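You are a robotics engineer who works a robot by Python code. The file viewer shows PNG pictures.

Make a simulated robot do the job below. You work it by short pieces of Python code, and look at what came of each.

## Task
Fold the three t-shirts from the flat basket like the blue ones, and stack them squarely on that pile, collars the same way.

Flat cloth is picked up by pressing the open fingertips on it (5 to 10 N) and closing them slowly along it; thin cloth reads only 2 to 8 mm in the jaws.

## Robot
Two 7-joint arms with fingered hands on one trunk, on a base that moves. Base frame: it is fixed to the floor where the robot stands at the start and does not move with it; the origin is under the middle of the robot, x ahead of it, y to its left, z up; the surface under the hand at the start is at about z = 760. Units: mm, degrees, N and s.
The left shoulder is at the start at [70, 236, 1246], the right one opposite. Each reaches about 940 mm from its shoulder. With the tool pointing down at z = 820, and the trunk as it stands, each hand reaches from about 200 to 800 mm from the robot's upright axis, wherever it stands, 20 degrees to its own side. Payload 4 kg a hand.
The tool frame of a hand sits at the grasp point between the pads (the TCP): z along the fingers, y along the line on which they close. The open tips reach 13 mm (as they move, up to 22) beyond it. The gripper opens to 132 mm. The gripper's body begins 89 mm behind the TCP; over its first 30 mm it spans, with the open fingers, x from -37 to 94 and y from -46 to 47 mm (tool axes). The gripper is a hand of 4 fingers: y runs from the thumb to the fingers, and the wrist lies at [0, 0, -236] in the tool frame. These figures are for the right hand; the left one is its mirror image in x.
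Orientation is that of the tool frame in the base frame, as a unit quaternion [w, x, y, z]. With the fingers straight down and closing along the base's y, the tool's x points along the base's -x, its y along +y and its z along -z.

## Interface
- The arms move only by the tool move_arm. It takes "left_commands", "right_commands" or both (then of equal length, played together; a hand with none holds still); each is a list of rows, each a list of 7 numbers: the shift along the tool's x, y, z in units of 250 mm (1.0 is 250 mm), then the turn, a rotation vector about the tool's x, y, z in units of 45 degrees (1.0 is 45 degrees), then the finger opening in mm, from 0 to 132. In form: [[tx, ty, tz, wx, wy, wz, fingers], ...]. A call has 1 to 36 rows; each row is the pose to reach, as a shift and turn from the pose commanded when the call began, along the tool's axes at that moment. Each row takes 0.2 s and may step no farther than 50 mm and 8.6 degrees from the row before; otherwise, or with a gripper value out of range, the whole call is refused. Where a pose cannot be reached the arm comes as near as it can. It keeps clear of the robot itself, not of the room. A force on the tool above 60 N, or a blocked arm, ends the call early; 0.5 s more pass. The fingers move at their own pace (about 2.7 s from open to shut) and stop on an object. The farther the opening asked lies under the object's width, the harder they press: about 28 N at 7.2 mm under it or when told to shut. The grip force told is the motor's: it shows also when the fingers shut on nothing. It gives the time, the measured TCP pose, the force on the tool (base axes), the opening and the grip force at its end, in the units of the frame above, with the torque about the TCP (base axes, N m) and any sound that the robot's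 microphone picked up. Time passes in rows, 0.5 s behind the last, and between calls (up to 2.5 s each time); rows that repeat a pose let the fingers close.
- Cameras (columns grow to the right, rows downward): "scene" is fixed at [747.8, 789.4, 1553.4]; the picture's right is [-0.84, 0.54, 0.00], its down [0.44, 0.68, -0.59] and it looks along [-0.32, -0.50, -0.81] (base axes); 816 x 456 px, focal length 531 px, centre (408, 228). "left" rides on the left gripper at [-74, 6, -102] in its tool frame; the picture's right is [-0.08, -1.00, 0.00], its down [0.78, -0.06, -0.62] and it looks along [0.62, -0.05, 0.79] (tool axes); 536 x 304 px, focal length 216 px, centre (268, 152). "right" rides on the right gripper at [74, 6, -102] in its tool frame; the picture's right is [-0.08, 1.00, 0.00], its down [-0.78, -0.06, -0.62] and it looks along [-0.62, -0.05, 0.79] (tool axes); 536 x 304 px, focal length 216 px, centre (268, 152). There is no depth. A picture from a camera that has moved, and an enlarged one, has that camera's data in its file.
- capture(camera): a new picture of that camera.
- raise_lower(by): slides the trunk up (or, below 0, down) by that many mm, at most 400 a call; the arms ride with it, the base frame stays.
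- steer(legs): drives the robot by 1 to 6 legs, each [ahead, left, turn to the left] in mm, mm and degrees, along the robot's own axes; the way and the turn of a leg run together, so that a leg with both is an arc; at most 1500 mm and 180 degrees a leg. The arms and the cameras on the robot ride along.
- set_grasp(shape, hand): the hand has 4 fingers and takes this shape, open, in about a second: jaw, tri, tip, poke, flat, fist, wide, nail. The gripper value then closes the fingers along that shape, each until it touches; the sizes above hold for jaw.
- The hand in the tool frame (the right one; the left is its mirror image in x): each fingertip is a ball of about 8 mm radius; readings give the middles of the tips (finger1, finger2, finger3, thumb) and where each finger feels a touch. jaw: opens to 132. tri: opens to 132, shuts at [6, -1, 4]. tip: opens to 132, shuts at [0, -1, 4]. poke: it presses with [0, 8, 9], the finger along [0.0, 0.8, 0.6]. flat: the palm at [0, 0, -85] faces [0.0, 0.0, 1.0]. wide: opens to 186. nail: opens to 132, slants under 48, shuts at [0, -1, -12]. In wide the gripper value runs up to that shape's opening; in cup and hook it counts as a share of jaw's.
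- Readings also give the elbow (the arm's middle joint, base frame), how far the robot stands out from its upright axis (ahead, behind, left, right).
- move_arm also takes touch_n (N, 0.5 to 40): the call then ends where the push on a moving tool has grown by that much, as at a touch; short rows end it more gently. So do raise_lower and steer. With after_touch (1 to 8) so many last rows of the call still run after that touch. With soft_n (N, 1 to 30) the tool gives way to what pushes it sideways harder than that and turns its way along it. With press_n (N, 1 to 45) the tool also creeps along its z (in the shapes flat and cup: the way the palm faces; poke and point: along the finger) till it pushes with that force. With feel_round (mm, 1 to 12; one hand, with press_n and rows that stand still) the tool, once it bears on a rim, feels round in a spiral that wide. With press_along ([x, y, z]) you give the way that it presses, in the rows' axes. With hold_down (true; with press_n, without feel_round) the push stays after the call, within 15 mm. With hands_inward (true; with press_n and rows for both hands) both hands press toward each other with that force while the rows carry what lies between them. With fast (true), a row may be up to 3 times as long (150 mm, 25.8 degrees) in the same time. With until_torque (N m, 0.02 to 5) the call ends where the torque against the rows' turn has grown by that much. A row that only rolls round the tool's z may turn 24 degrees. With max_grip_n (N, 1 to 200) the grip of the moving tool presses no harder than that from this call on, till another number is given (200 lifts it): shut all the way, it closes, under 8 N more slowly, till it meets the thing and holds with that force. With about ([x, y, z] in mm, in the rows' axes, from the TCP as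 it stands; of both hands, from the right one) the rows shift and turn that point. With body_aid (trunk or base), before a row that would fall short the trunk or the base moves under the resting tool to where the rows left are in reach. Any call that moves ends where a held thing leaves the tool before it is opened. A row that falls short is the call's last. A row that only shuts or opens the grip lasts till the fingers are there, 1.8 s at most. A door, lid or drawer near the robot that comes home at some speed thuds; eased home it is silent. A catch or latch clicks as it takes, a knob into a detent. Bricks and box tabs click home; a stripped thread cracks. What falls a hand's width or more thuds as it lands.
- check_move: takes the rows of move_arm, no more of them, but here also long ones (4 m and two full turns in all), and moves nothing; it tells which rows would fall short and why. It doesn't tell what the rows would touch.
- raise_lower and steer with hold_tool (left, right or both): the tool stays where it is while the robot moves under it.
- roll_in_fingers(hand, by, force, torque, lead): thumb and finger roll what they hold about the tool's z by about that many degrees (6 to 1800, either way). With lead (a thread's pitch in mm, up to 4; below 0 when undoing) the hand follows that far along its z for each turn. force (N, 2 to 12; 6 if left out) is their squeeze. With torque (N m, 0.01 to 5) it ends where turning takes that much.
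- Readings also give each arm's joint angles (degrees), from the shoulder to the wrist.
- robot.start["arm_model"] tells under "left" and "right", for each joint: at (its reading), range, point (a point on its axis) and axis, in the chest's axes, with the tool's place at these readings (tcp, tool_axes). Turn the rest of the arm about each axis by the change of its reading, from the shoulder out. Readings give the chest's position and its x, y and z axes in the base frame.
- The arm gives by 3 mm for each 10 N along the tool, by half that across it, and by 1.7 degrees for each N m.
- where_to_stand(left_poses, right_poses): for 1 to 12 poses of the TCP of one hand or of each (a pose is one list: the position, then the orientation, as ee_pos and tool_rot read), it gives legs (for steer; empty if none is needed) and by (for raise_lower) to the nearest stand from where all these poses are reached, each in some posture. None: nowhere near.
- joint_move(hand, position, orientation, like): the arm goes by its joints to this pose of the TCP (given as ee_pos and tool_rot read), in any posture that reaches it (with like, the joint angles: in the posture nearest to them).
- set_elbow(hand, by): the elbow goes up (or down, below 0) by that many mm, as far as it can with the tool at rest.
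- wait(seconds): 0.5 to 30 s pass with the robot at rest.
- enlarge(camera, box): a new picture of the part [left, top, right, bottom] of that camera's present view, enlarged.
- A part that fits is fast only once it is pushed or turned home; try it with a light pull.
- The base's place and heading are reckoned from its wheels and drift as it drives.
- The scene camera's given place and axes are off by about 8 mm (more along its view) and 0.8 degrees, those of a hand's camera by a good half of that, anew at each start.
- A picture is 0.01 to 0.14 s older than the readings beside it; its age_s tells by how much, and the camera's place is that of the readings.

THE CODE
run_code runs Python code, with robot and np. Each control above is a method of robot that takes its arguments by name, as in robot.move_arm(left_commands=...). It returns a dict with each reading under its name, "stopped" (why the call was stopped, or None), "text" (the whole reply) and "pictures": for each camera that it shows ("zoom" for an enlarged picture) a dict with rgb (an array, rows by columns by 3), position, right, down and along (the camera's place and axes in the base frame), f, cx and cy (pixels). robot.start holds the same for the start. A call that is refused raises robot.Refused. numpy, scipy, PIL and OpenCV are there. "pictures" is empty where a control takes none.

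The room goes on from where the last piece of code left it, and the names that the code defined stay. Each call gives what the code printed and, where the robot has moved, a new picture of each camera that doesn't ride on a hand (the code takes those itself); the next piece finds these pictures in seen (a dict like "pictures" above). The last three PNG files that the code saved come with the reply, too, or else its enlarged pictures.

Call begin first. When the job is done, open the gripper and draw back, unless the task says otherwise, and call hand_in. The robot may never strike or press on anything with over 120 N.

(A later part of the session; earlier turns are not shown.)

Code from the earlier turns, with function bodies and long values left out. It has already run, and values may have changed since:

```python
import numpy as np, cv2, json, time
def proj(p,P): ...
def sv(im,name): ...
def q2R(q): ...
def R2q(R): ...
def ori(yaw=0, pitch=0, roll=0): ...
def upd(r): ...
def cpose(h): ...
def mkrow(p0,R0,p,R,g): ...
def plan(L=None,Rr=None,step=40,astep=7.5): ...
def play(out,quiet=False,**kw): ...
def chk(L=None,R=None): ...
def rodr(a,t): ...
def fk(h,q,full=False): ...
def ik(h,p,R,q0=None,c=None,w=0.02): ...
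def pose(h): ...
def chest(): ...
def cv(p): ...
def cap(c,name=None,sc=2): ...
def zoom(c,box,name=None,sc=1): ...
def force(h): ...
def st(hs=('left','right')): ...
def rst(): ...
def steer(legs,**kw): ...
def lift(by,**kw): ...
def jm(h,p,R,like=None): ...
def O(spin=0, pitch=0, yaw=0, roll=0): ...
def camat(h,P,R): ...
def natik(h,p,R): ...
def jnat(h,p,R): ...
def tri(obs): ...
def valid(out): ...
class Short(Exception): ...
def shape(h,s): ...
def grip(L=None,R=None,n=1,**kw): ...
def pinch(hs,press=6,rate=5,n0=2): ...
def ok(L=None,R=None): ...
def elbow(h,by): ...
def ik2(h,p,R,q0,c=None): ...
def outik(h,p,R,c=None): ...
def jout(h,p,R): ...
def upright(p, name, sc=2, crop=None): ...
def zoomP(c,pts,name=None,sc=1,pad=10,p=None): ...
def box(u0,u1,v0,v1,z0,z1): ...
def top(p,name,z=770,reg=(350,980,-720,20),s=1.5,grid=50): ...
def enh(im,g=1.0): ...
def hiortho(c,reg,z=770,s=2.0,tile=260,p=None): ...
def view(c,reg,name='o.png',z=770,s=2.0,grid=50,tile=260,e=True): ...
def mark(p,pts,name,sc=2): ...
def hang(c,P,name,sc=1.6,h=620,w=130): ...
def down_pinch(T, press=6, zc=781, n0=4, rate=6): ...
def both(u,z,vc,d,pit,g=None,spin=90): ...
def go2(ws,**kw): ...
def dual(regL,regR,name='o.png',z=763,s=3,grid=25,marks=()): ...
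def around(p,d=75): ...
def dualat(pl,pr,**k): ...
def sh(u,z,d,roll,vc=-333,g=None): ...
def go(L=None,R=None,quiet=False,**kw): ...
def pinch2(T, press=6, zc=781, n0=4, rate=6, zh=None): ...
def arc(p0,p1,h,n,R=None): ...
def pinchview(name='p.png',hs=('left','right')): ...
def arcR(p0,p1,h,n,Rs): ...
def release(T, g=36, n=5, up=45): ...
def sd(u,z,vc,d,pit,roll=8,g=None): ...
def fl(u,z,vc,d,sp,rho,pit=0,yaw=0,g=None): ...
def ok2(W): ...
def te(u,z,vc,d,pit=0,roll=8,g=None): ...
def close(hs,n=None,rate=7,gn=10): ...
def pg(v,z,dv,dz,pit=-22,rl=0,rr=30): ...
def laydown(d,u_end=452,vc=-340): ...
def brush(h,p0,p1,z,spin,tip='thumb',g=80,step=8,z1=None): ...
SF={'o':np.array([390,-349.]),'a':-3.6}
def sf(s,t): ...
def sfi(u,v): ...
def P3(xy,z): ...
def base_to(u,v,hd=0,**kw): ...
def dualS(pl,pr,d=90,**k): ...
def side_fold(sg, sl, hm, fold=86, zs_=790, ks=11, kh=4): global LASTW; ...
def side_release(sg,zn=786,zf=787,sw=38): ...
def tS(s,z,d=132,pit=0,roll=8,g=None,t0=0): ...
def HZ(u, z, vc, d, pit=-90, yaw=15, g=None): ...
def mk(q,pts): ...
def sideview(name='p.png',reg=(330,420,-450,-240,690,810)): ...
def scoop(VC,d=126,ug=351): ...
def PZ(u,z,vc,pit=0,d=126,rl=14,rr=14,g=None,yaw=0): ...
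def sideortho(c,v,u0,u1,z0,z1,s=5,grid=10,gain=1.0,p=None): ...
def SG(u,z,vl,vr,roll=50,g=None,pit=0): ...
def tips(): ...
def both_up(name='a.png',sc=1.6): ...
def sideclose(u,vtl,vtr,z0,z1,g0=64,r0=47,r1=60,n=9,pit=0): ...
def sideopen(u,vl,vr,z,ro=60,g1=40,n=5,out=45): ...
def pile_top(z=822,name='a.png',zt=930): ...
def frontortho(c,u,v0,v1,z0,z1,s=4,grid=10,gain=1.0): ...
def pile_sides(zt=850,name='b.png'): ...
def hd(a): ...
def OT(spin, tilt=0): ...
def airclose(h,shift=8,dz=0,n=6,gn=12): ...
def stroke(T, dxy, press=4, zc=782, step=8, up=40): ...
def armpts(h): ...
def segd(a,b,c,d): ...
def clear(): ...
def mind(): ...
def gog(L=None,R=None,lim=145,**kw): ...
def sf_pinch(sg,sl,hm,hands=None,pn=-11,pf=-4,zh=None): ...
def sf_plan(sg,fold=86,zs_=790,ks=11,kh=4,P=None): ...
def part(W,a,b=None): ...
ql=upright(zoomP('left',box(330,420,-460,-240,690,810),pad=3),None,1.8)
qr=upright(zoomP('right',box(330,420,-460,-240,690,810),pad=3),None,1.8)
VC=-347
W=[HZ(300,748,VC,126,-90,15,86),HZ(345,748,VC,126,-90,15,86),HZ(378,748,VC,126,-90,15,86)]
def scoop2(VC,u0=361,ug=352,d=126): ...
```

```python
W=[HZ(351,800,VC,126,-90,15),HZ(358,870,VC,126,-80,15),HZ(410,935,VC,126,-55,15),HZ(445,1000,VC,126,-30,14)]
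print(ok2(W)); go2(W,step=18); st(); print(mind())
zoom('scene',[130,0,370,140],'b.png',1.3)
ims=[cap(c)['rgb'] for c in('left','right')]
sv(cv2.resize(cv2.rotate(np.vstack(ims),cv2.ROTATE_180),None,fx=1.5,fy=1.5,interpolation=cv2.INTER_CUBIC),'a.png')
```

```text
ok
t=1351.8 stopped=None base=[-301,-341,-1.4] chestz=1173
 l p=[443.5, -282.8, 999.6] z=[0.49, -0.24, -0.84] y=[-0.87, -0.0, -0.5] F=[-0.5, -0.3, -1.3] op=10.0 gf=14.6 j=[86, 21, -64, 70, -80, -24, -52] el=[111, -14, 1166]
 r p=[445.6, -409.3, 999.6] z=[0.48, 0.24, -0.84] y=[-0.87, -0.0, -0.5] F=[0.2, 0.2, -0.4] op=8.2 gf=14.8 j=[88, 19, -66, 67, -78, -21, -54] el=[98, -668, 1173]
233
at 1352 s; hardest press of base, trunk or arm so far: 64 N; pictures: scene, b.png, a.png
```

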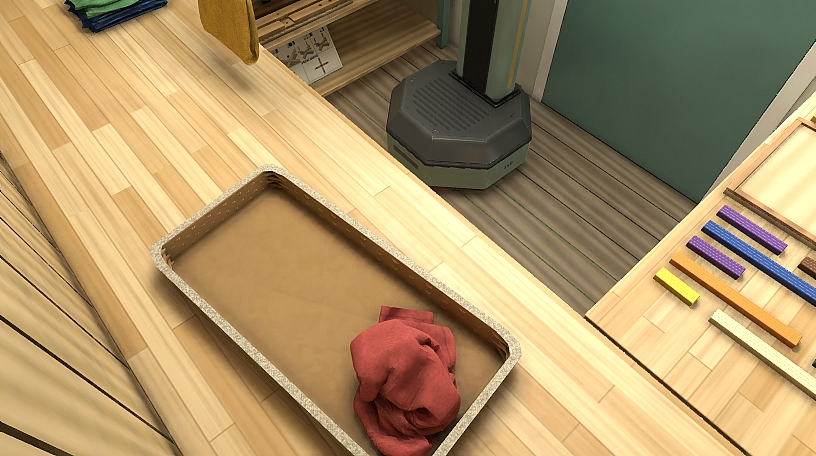

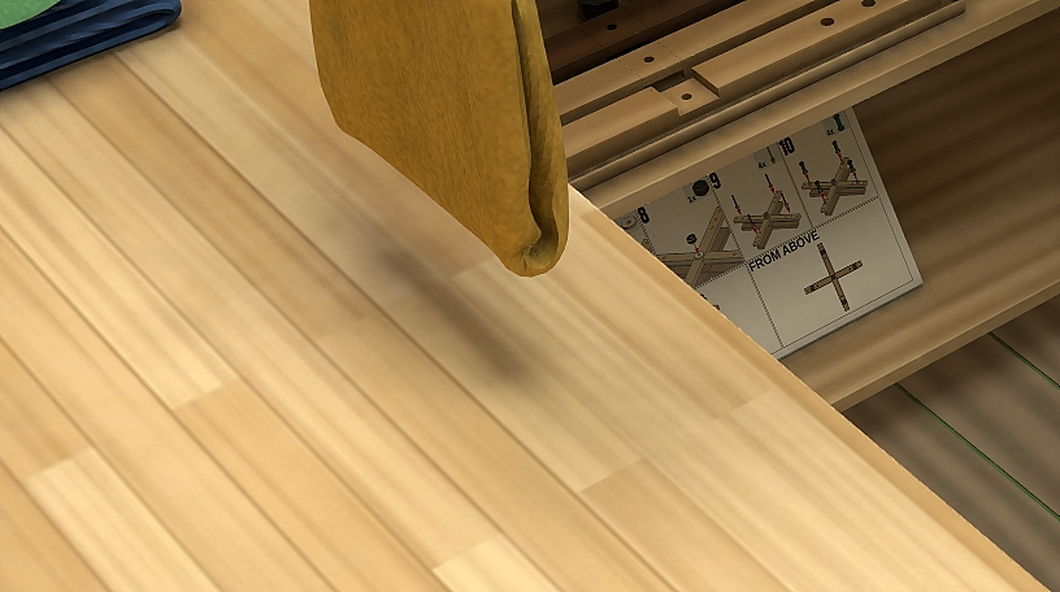

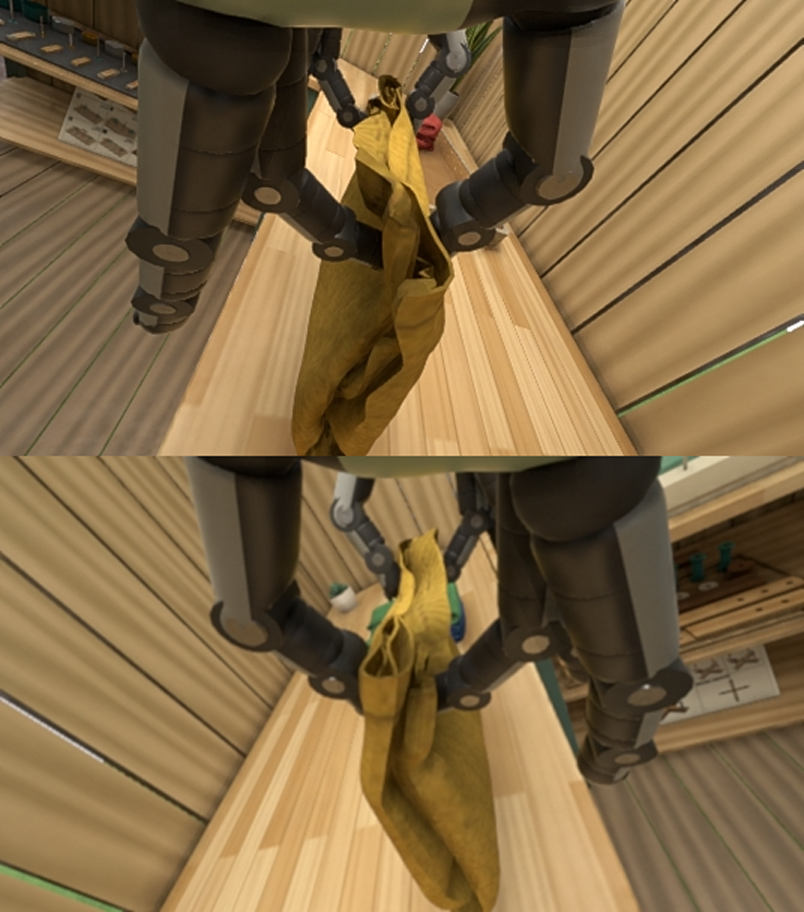

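```python
lift(70); base_to(-80,-350); st()
go2([HZ(430,1060,VC,126,-5,13)],step=25); st(); print(mind())
base_to(130,-505); st()
PV=-792
W=[PZ(560,1050,-680,8),PZ(450,1035,PV,8)]
print(ok2(W))
gog([w[0] for w in W],[w[1] for w in W],step=22); st()
```

```text
t=1355.7 stopped=None base=[-81,-344,-1.0] chestz=1242
 l p=[664.9, -282.6, 1070.4] z=[0.49, -0.23, -0.84] y=[-0.86, -0.01, -0.5] F=[-0.4, -0.1, -0.4] op=10.0 gf=15.2 j=[87, 21, -64, 71, -81, -23, -51] el=[326, -20, 1235]
 r p=[667.4, -407.6, 1071.9] z=[0.49, 0.25, -0.84] y=[-0.86, -0.01, -0.5] F=[0.2, 0.6, 0.2] op=8.2 gf=14.8 j=[88, 19, -66, 68, -78, -21, -54] el=[324, -674, 1243]
t=1358.5 stopped=None base=[-81,-344,-1.0] chestz=1241
 l p=[430.4, -284.9, 1059.8] z=[0.08, -0.22, -0.97] y=[-1.0, -0.0, -0.08] F=[0.2, -0.0, -1.2] op=9.9 gf=14.7 j=[111, 33, -94, 109, -77, 16, -10] el=[282, 47, 1348]
 r p=[432.7, -408.4, 1059.0] z=[0.08, 0.23, -0.97] y=[-1.0, -0.0, -0.08] F=[0.1, -0.0, -1.2] op=7.7 gf=15.0 j=[111, 31, -94, 108, -76, 17, -11] el=[277, -738, 1349]
223
t=1361.2 stopped=None base=[130,-509,-0.8] chestz=1241
 l p=[641.9, -444.7, 1059.4] z=[0.08, -0.22, -0.97] y=[-1.0, -0.0, -0.09] F=[0.3, -0.2, 0.7] op=9.9 gf=15.1 j=[111, 33, -94, 109, -77, 16, -10] el=[497, -113, 1350]
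 r p=[642.4, -568.6, 1058.2] z=[0.09, 0.23, -0.97] y=[-1.0, 0.0, -0.09] F=[-0.3, 0.3, -0.5] op=7.7 gf=15.5 j=[110, 31, -94, 108, -76, 17, -11] el=[488, -897, 1348]
right hand would fall short: row 9 (row 9: joint 3, 5 at its end (1 is at the shoulder); short by 17.0 mm and 0.0 degrees; another posture of the arm reaches the last pos
gap 230; Traceback (most recent call last):
  File "code237", line 7, in <module>
    gog([w[0] for w in W],[w[1] for w in W],step=22); st()
    ~~~^^^^^^^^^^^^^^^^^^^^^^^^^^^^^^^^^^^^^^^^^^^^^
  File "code203", line 7, in gog
    go(L=L and L[i:i+1],R=R and R[i:i+1],**kw); m=mind(); print('gap',m,end='; ')
    ~~^^^^^^^^^^^^^^^^^^^^^^^^^^^^^^^^^^^^^^^^
  File "code47", line 4, in go
    r=_go(L=L,R=R,quiet=quiet,**kw)
  File "code10", line 8, in go
    raise Short(r['text'].split('\n')[0][:400]+' || '+' '.join(l[:400] for l in r['text'].split('\n')[1:] if 'fall short' in l))
Short: right hand would fall short: row 8 (row 8: joint 3, 5 at its end (1 is at the shoulder); short by 15.0 mm and 0.0 degrees; another posture of the arm reaches the last pose; with body_aid the robot looks for a place from which the rows are in reach) ||
at 1365 s; hardest press of base, trunk or arm so far: 64 N; pictures: scene
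```

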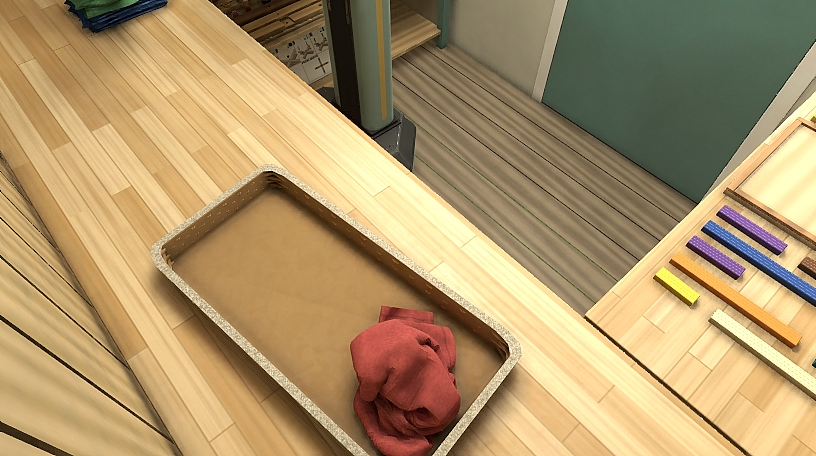

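```python
lift(45); st()
W=[PZ(520,1050,-750,8),PZ(455,1030,PV,8)]
print(ok2(W))
gog([w[0] for w in W],[w[1] for w in W],step=22); upd(robot.wait(seconds=0.6)); st()
ims=[cap(c)['rgb'] for c in('left','right')]
sv(cv2.resize(cv2.rotate(np.vstack(ims),cv2.ROTATE_180),None,fx=1.7,fy=1.7,interpolation=cv2.INTER_CUBIC),'a.png')
```

```text
t=1366.5 stopped=None base=[130,-509,-0.8] chestz=1285
 l p=[559.3, -618.2, 1093.7] z=[-0.13, -0.24, -0.96] y=[-0.99, 0.0, 0.14] F=[0.2, 0.4, -1.4] op=9.6 gf=14.5 j=[111, 8, -95, 99, -68, 27, 9] el=[529, -257, 1408]
 r p=[560.6, -742.4, 1094.8] z=[-0.14, 0.24, -0.96] y=[-0.99, -0.0, 0.14] F=[-0.9, -0.1, 0.0] op=7.5 gf=14.7 j=[130, 54, -120, 118, -73, 35, -26] el=[377, -1008, 1418]
ok
gap 233; gap 231; 
t=1371.5 stopped=None base=[130,-509,-0.8] chestz=1284
 l p=[452.6, -730.3, 1030.9] z=[-0.13, -0.24, -0.96] y=[-0.99, -0.0, 0.14] F=[0.6, -1.0, -0.7] op=9.6 gf=15.0 j=[105, -10, -94, 98, -65, 15, 25] el=[529, -370, 1368]
 r p=[456.1, -854.4, 1029.0] z=[-0.14, 0.24, -0.96] y=[-0.99, 0.0, 0.14] F=[-0.3, -1.0, -0.2] op=7.4 gf=15.2 j=[150, 81, -144, 131, -84, 25, -42] el=[248, -1082, 1337]
at 1372 s; hardest press of base, trunk or arm so far: 64 N; pictures: scene, a.png
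```

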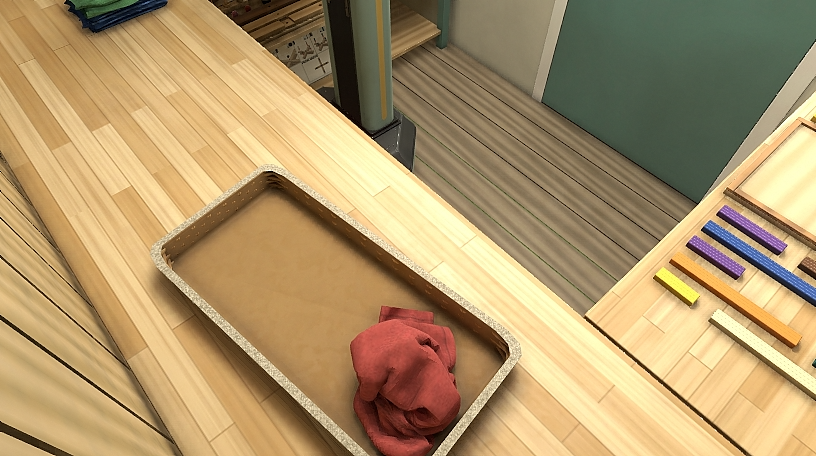

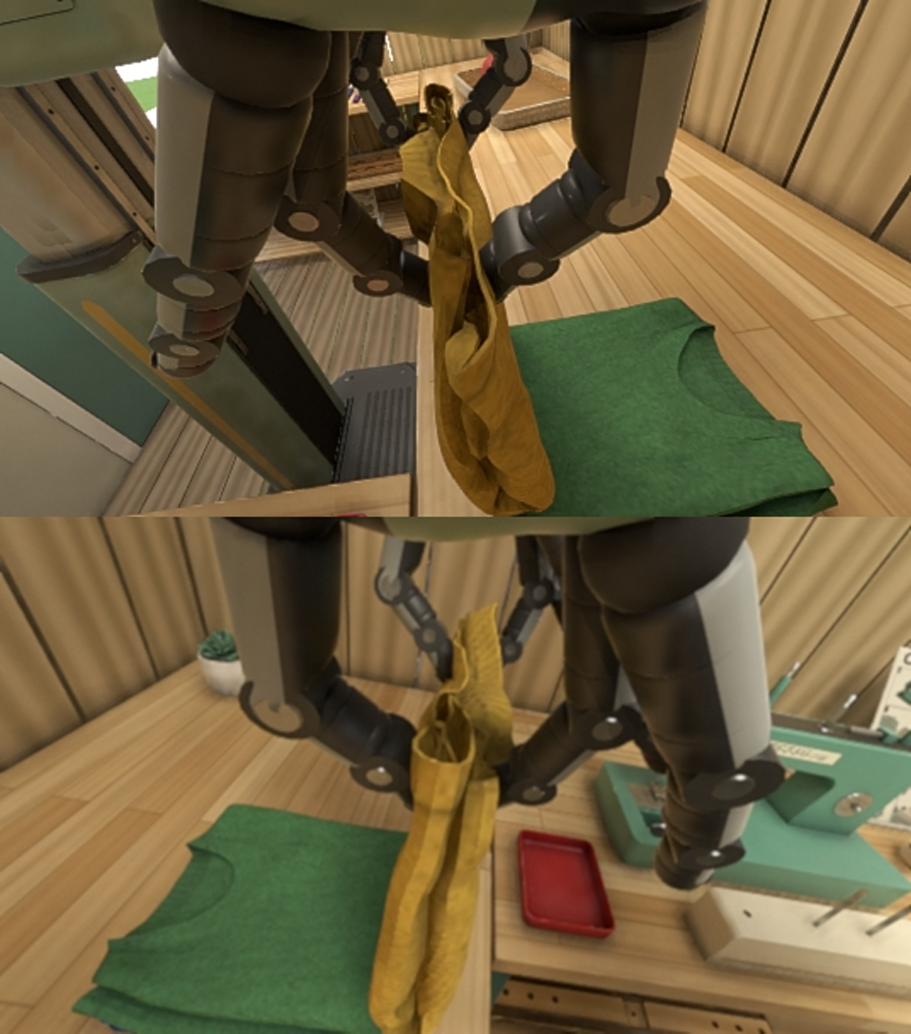

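```python
dual((430,700,-920,-670),(430,700,-920,-670),z=825,s=2.4,grid=25,name='b.png')
```

```text
at 1373 s; hardest press of base, trunk or arm so far: 64 N; pictures: b.png
```

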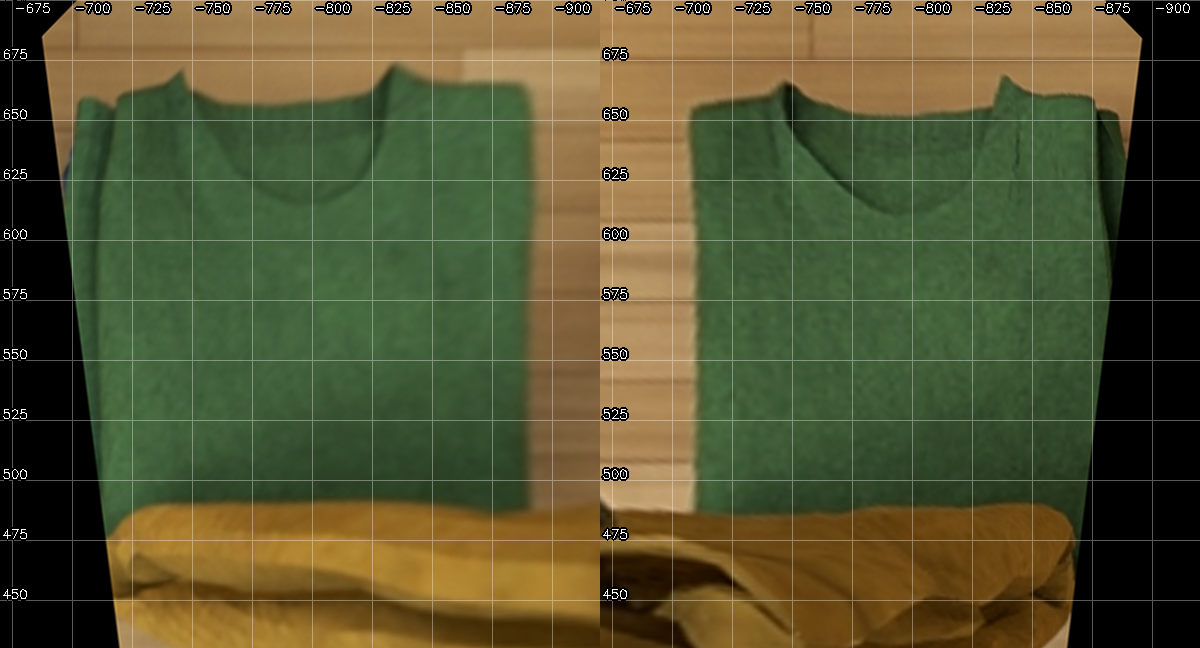

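```python
PV=-794
W=[PZ(458,997,PV,8),PZ(498,988,PV,8),PZ(538,952,PV,8),PZ(576,914,PV,8)]
print(ok2(W)); go2(W,step=13); st(); print(mind())
def pile_lr(z0=780,z1=880,name='a.png'):
    sv(np.vstack([sideortho('left',-709,430,700,z0,z1,s=3.4,gain=1.2,p=cap('left')),sideortho('right',-882,430,700,z0,z1,s=3.4,gain=1.5,p=cap('right'))]),name)
pile_lr()
ims=[cap(c)['rgb'] for c in('left','right')]
sv(cv2.resize(cv2.rotate(np.vstack(ims),cv2.ROTATE_180),None,fx=1.7,fy=1.7,interpolation=cv2.INTER_CUBIC),'b.png')
```

```text
ok
t=1377.5 stopped=None base=[130,-509,-0.8] chestz=1283
 l p=[575.7, -729.6, 915.7] z=[-0.13, -0.24, -0.96] y=[-0.99, -0.0, 0.14] F=[-1.3, -0.5, 0.7] op=9.6 gf=15.1 j=[95, -14, -110, 72, -57, 18, 3] el=[533, -385, 1305]
 r p=[577.0, -855.8, 912.1] z=[-0.13, 0.25, -0.96] y=[-0.99, -0.0, 0.13] F=[-0.3, 1.1, 0.1] op=7.4 gf=15.0 j=[108, 63, -126, 104, -66, 18, -51] el=[370, -1044, 1322]
233
at 1378 s; hardest press of base, trunk or arm so far: 64 N; pictures: scene, a.png, b.png
```

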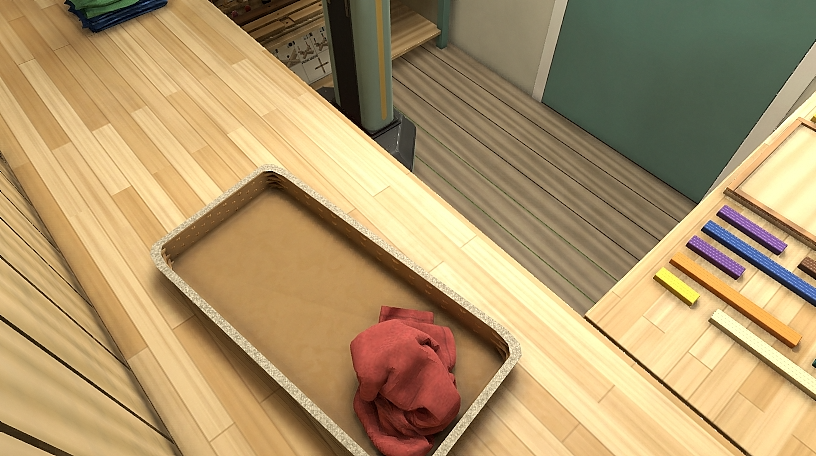

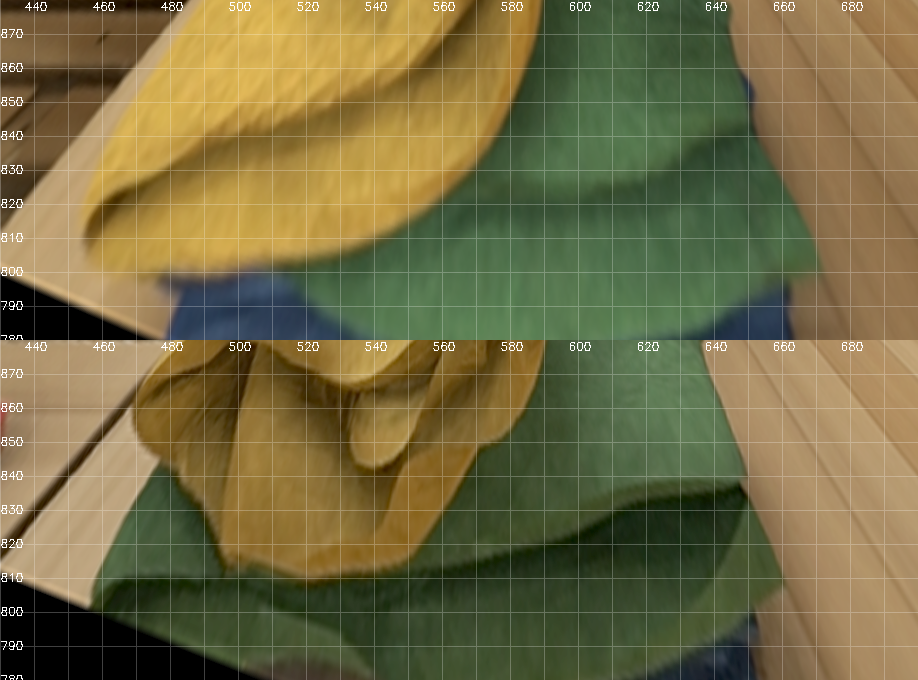

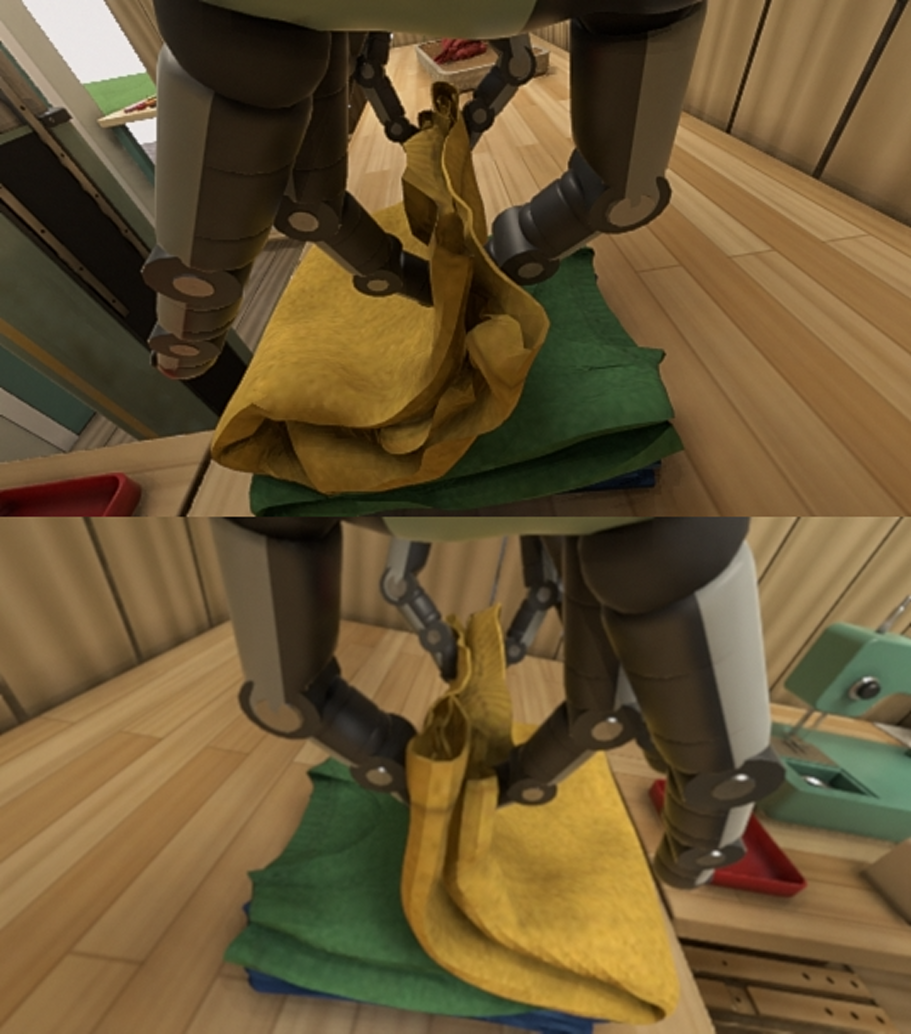

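```python
upright(zoomP('right',box(450,620,-890,-860,810,930),pad=6),'a.png',2.2)
```

```text
at 1378 s; hardest press of base, trunk or arm so far: 64 N; pictures: a.png
```

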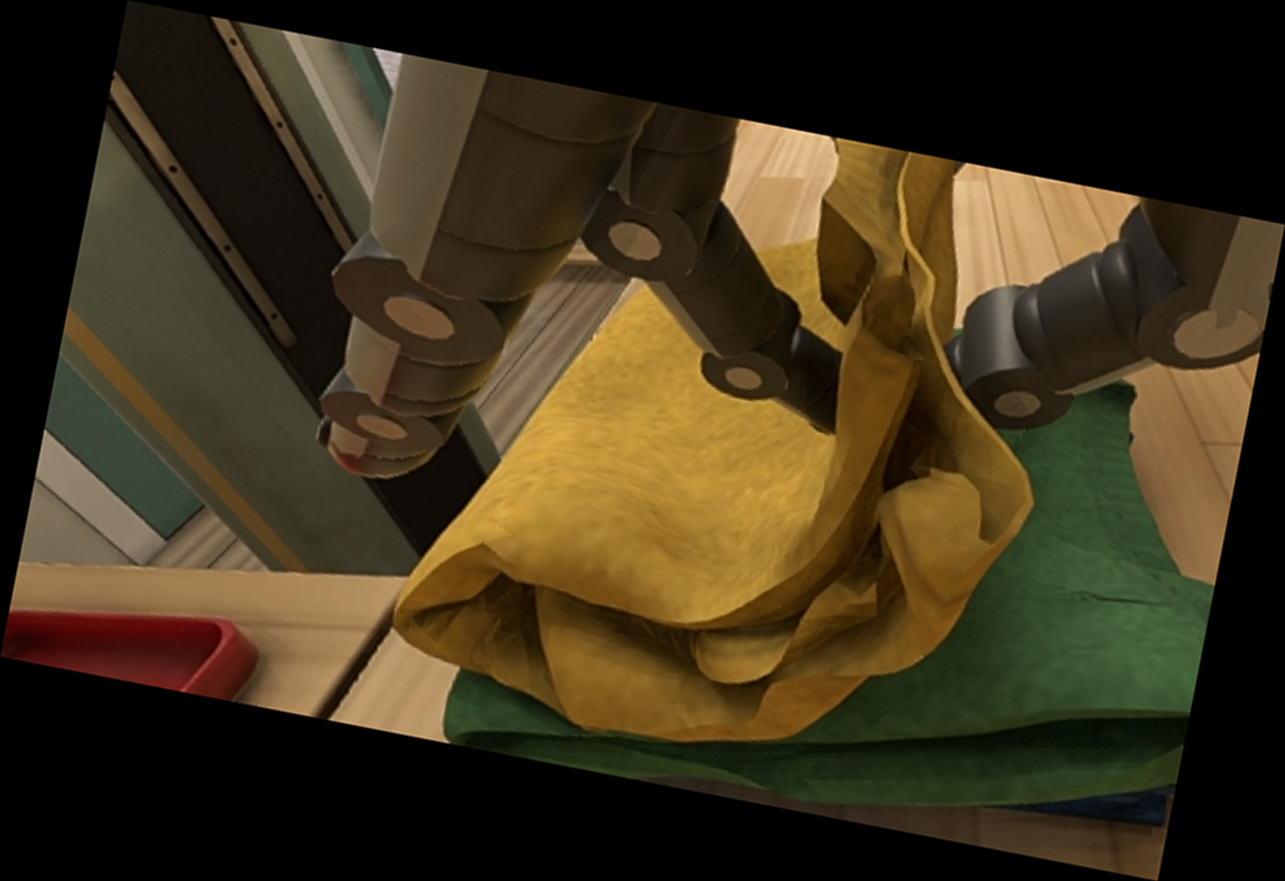

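```python
W=[PZ(538,955,PV,8),PZ(500,995,PV,8),PZ(478,1035,PV,8),PZ(520,1050,-750,8),PZ(560,1050,-680,5)]
print(ok2(W)); go2(W,step=16); print(mind())
go2([PZ(600,1050,-520,0)],step=25); lift(-40)
base_to(85,-350); st()
VC=-345
W=[PZ(640,1000,VC,0),PZ(640,935,VC,0),PZ(600,905,VC,0),PZ(545,860,VC,0),PZ(495,815,VC,0),PZ(472,797,VC,0)]
print(ok2(W)); go2(W,step=16); st(); print(mind())
zoom('scene',[100,0,330,150],'b.png',1.4)
```

```text
ok
234
t=1388.4 stopped=None base=[80,-349,-0.5] chestz=1247
 l p=[555.9, -293.9, 1011.9] z=[-0.0, -0.25, -0.97] y=[-1.0, -0.0, 0.0] F=[-0.6, -0.6, -1.0] op=9.6 gf=15.0 j=[111, 33, -103, 115, -67, 16, -4] el=[450, 48, 1349]
 r p=[555.5, -422.0, 1010.4] z=[0.01, 0.24, -0.97] y=[-1.0, -0.0, -0.01] F=[-0.4, 0.4, -0.6] op=7.5 gf=14.8 j=[120, 33, -115, 117, -56, 20, -4] el=[423, -749, 1388]
ok
t=1395.2 stopped=None base=[80,-350,-0.6] chestz=1247
 l p=[472.8, -283.3, 794.4] z=[-0.0, -0.24, -0.97] y=[-1.0, -0.0, 0.0] F=[0.4, 1.1, 0.0] op=9.6 gf=15.4 j=[87, 33, -117, 120, -52, -14, -8] el=[468, 51, 1216]
 r p=[472.1, -409.9, 797.6] z=[0.01, 0.25, -0.97] y=[-1.0, -0.0, -0.01] F=[0.3, 0.6, 0.6] op=7.5 gf=14.7 j=[95, 27, -126, 120, -43, -12, -6] el=[472, -720, 1256]
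232
at 1396 s; hardest press of base, trunk or arm so far: 64 N; pictures: scene, b.png
```

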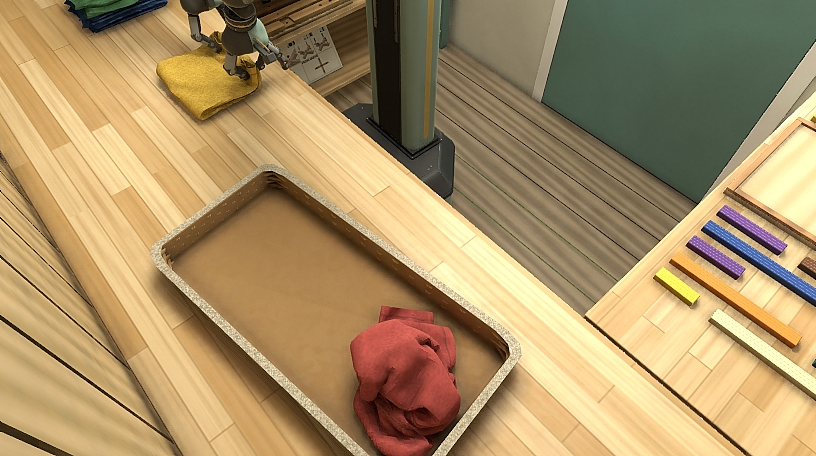

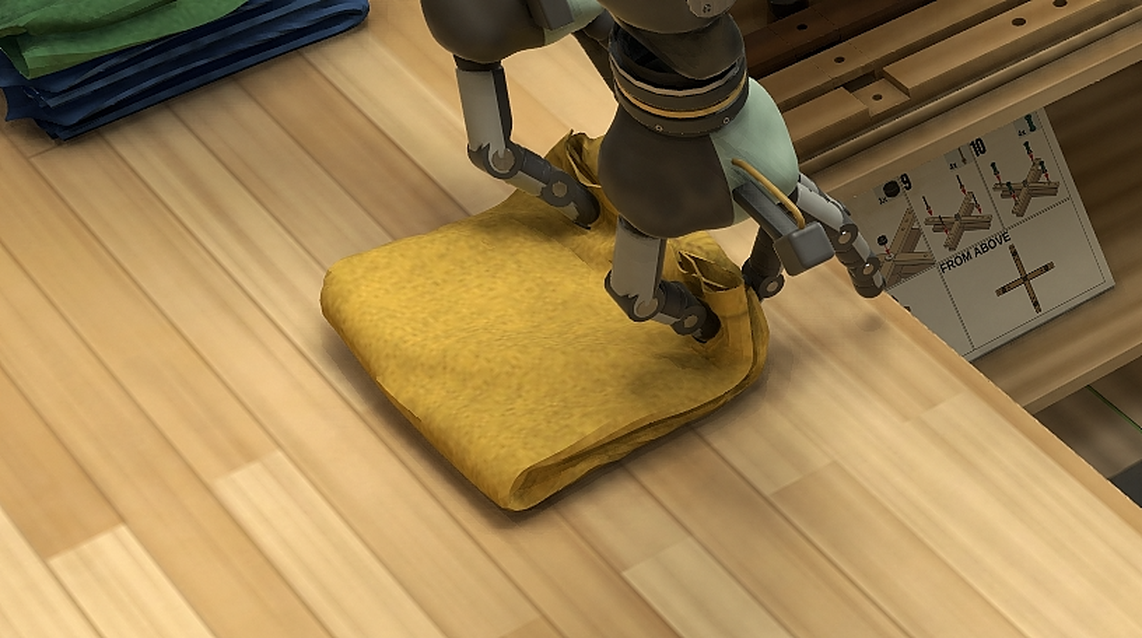

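```python
import inspect
st()
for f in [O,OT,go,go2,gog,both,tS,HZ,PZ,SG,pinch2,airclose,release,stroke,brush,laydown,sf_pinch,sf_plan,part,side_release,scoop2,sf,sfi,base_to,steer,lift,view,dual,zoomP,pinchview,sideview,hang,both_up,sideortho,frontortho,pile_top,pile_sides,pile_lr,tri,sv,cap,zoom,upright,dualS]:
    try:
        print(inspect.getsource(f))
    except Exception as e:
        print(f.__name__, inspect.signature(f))
```

```text
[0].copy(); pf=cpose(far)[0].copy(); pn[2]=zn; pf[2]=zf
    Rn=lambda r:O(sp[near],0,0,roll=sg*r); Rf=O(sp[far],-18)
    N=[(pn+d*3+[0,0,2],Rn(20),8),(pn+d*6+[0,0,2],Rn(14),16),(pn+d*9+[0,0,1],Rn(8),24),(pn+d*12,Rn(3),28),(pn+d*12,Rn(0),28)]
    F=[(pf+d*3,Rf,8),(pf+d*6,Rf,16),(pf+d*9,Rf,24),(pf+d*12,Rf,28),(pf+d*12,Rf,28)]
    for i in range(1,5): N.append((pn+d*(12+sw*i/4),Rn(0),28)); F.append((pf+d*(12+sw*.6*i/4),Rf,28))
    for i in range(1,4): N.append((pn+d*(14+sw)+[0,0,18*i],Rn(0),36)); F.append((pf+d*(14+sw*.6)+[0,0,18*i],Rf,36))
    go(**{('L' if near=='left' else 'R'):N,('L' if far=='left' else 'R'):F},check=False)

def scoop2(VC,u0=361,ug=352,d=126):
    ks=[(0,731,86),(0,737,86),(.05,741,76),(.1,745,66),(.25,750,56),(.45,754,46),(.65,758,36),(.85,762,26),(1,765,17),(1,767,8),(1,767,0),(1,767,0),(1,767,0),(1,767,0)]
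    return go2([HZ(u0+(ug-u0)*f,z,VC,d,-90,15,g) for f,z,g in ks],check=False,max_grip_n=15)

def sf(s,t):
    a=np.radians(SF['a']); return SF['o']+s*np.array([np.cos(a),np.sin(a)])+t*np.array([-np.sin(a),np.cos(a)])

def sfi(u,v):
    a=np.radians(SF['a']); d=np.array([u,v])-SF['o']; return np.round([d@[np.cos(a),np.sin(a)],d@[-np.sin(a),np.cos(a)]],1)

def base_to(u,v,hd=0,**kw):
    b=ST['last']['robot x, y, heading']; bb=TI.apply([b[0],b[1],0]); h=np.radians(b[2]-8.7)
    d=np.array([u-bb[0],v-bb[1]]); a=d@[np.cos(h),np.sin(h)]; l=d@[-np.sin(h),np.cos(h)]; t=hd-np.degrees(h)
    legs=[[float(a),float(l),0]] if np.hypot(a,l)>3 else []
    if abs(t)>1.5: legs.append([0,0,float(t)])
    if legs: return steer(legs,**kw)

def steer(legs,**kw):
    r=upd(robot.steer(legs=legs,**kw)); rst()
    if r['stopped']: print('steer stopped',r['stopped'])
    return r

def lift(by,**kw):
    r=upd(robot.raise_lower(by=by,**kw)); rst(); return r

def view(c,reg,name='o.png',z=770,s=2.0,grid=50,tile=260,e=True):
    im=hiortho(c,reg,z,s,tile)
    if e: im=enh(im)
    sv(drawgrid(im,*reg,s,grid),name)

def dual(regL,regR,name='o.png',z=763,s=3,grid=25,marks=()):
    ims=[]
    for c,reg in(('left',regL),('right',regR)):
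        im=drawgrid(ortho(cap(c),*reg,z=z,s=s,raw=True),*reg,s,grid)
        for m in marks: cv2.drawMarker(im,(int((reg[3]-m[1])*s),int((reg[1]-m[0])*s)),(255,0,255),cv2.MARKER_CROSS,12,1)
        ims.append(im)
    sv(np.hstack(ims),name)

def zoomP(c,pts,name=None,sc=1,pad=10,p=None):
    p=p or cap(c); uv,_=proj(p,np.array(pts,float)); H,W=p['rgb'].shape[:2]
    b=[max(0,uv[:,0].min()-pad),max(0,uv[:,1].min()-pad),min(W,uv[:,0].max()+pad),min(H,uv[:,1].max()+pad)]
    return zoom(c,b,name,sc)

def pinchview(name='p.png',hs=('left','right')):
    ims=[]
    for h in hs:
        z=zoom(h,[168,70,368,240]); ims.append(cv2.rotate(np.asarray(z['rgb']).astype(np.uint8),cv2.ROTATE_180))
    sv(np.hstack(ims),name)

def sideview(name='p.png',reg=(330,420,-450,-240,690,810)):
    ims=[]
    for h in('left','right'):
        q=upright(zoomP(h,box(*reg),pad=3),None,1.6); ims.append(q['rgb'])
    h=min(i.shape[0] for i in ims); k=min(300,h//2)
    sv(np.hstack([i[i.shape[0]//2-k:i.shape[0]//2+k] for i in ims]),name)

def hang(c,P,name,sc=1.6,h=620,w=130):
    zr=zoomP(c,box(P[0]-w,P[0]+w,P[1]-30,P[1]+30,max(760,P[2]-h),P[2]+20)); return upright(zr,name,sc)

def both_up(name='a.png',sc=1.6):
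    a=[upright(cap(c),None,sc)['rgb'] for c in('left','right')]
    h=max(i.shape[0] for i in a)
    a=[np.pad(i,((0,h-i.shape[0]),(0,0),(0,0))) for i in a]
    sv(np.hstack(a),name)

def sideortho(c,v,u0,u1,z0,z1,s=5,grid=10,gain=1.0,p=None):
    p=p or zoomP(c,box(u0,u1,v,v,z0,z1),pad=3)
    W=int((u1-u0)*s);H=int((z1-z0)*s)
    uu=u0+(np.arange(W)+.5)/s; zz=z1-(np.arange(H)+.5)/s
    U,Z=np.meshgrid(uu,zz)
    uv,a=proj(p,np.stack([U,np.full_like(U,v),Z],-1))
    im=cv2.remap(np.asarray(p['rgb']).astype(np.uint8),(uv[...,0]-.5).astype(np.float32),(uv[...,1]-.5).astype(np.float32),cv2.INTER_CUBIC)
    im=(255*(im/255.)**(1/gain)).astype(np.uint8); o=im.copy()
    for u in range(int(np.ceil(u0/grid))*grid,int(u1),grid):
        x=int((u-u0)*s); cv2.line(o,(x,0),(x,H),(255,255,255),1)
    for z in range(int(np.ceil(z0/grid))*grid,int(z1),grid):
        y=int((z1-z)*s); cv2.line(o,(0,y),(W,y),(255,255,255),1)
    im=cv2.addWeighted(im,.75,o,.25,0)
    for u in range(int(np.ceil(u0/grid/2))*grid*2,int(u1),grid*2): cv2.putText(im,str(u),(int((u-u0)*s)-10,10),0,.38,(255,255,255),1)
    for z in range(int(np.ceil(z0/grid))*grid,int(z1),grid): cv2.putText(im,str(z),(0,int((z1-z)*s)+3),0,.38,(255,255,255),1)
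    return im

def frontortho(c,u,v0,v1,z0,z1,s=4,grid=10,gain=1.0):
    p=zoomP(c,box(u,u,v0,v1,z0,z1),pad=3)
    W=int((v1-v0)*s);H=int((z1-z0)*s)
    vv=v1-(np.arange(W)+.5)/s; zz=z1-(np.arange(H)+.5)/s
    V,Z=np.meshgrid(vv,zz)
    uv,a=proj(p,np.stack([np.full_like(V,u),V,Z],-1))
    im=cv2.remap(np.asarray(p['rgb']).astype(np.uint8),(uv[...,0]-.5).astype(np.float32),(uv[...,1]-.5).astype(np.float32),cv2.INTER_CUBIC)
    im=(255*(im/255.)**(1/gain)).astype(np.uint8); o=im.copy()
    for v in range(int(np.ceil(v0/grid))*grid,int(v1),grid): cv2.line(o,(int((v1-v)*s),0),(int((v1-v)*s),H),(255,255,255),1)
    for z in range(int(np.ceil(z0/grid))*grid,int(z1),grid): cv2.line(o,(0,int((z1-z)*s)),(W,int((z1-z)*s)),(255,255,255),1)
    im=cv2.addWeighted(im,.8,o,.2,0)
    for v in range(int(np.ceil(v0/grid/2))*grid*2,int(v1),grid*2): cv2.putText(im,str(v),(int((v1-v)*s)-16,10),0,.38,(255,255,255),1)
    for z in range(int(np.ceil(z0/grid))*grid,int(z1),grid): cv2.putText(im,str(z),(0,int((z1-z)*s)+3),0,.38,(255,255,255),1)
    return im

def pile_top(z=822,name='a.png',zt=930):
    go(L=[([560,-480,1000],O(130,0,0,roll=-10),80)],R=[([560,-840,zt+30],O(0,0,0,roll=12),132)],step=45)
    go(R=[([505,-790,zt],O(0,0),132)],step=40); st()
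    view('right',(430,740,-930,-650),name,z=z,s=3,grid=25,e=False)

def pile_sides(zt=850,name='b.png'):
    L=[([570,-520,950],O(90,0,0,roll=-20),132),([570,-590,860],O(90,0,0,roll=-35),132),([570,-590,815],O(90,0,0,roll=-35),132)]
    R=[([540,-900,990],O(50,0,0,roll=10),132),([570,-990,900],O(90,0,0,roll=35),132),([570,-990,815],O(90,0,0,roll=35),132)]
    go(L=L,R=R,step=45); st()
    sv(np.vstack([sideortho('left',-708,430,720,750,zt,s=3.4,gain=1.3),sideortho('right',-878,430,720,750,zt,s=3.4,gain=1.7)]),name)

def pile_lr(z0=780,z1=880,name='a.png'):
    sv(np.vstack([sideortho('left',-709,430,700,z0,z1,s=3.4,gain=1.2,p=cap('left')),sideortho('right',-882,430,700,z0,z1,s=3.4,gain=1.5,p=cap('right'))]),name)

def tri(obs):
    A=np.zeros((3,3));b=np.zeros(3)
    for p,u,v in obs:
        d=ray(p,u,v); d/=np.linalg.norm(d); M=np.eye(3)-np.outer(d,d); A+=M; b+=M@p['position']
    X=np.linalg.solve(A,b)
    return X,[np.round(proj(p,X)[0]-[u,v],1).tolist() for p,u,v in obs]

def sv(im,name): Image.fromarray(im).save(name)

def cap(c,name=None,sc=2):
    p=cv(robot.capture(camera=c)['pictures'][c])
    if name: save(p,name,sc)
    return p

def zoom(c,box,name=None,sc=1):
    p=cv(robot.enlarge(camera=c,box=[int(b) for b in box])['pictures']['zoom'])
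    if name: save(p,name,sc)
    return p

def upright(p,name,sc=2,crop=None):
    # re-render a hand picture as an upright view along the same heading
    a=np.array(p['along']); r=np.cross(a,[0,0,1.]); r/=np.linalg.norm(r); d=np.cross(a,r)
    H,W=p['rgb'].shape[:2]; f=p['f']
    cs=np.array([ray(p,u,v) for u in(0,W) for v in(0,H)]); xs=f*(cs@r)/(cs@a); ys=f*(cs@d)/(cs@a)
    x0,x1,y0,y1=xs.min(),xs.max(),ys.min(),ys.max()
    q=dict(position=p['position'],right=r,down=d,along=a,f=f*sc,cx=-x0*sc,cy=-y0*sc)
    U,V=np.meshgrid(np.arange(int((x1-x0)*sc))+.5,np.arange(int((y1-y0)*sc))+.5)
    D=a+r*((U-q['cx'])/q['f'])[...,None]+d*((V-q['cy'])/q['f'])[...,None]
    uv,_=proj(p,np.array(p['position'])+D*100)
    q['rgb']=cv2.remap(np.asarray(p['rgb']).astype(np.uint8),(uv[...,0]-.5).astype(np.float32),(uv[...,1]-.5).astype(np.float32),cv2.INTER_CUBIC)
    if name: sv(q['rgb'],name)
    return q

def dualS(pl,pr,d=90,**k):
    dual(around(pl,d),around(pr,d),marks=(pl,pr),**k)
at 1396 s; hardest press of base, trunk or arm so far: 64 N; pictures: none, as the robot has not moved
```

```python
st(); print(SF)
both_up('a.png',1.4)
view('scene',(380,800,-620,-100),'b.png',z=780,s=2,e=False)
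```

```text
t=1395.2 stopped=None base=[80,-350,-0.6] chestz=1247
 l p=[472.8, -283.3, 794.4] z=[-0.0, -0.24, -0.97] y=[-1.0, -0.0, 0.0] F=[0.4, 1.1, 0.0] op=9.6 gf=15.4 j=[87, 33, -117, 120, -52, -14, -8] el=[468, 51, 1216]
 r p=[472.1, -409.9, 797.6] z=[0.01, 0.25, -0.97] y=[-1.0, -0.0, -0.01] F=[0.3, 0.6, 0.6] op=7.5 gf=14.7 j=[95, 27, -126, 120, -43, -12, -6] el=[472, -720, 1256]
{'o': array([ 413., -351.]), 'a': 0.4}
at 1399 s; hardest press of base, trunk or arm so far: 64 N; pictures: a.png, b.png
```

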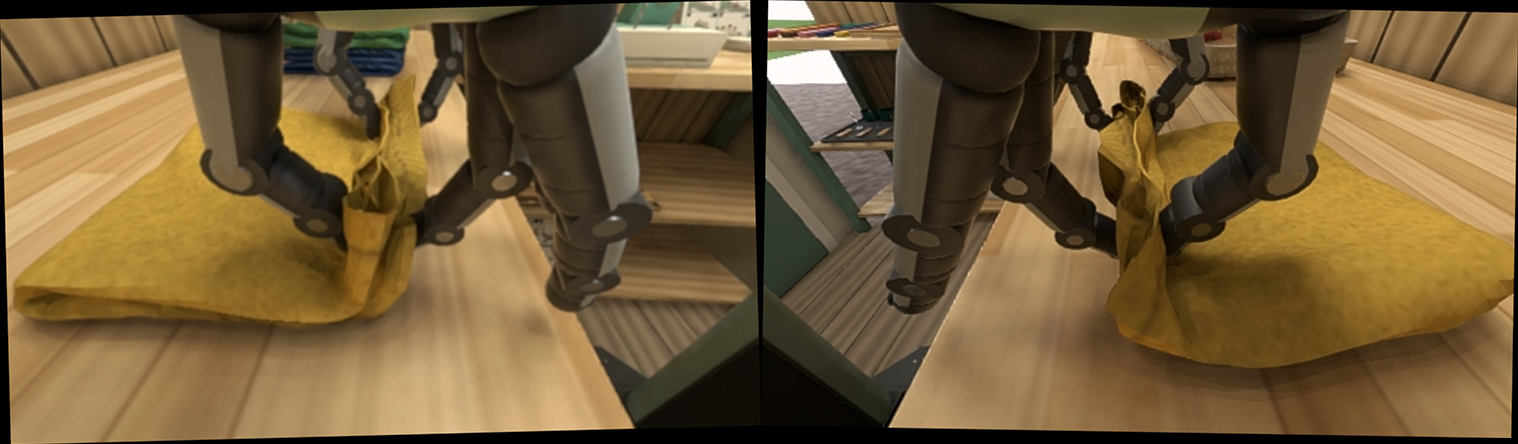

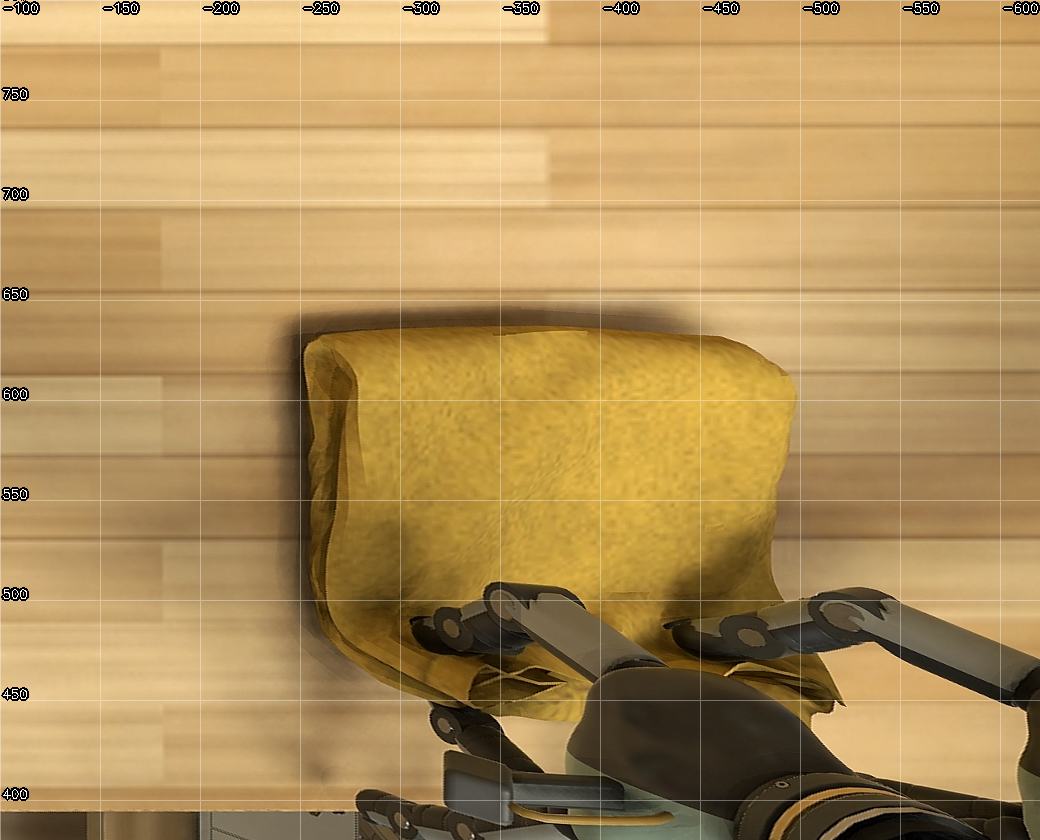

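```python
go2([PZ(468,797,-345,0,g=12),PZ(461,797,-345,0,g=24),PZ(452,798,-345,0,g=34),PZ(440,800,-345,0,g=40),PZ(425,802,-345,0,g=40),PZ(410,804,-345,0,g=40),PZ(398,808,-345,0,g=40),PZ(390,830,-345,0,g=40)],check=False,step=12)
go2([PZ(400,900,-345,0,d=300,g=100,rl=8,rr=8)],step=40); st()
both_up('a.png',1.4)
view('scene',(360,760,-620,-100),'b.png',z=785,s=2,e=False)
```

```text
Traceback (most recent call last):
  File "code246", line 2, in <module>
    go2([PZ(400,900,-345,0,d=300,g=100,rl=8,rr=8)],step=40); st()
    ~~~^^^^^^^^^^^^^^^^^^^^^^^^^^^^^^^^^^^^^^^^^^^^^^^^^^^^
  File "code36", line 6, in go2
    return go(L=[w[0] for w in ws],R=[w[1] for w in ws],**kw)
  File "code47", line 4, in go
    r=_go(L=L,R=R,quiet=quiet,**kw)
  File "code10", line 8, in go
    raise Short(r['text'].split('\n')[0][:400]+' || '+' '.join(l[:400] for l in r['text'].split('\n')[1:] if 'fall short' in l))
Short: left hand would fall short: row 3 (row 3: joint 4, 5 at its end (1 is at the shoulder); short by 7.0 mm and 0.0 degrees; the last pose is in reach with the trunk moved by 50.0 mm; with body_aid the robot looks for a place from which the rows are in reach) ||
at 1402 s; hardest press of base, trunk or arm so far: 64 N; pictures: scene
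```

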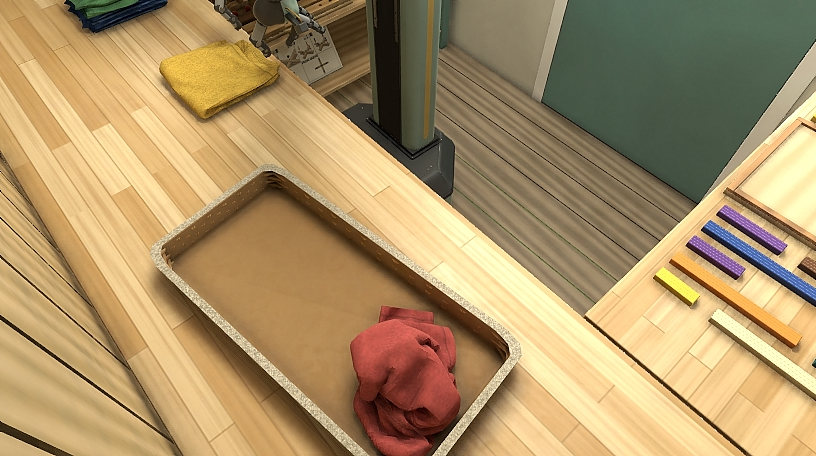

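```python
go2([PZ(440,880,-345,0,d=200,g=60,rl=10,rr=10),PZ(500,900,-345,0,d=380,g=120,rl=8,rr=8)],step=40); st()
both_up('a.png',1.4)
view('scene',(360,760,-620,-100),'b.png',z=785,s=2,e=False)
dual((380,680,-520,-200),(380,680,-520,-200),'c.png',z=780,s=2.4,grid=25)
```

```text
t=1403.1 stopped=None base=[80,-350,-0.6] chestz=1249
 l p=[500.1, -156.8, 897.9] z=[-0.0, -0.14, -0.99] y=[-1.0, -0.0, 0.0] F=[0.1, 0.2, 0.2] op=92.8 gf=0.1 j=[104, 52, -116, 128, -65, 0, -15] el=[398, 137, 1293]
 r p=[498.6, -536.7, 900.2] z=[-0.0, 0.14, -0.99] y=[-1.0, -0.0, 0.0] F=[0.4, 0.4, -0.5] op=94.7 gf=0.1 j=[112, 46, -125, 127, -58, 2, -15] el=[397, -822, 1324]
at 1403 s; hardest press of base, trunk or arm so far: 64 N; pictures: scene, a.png, b.png, c.png
```

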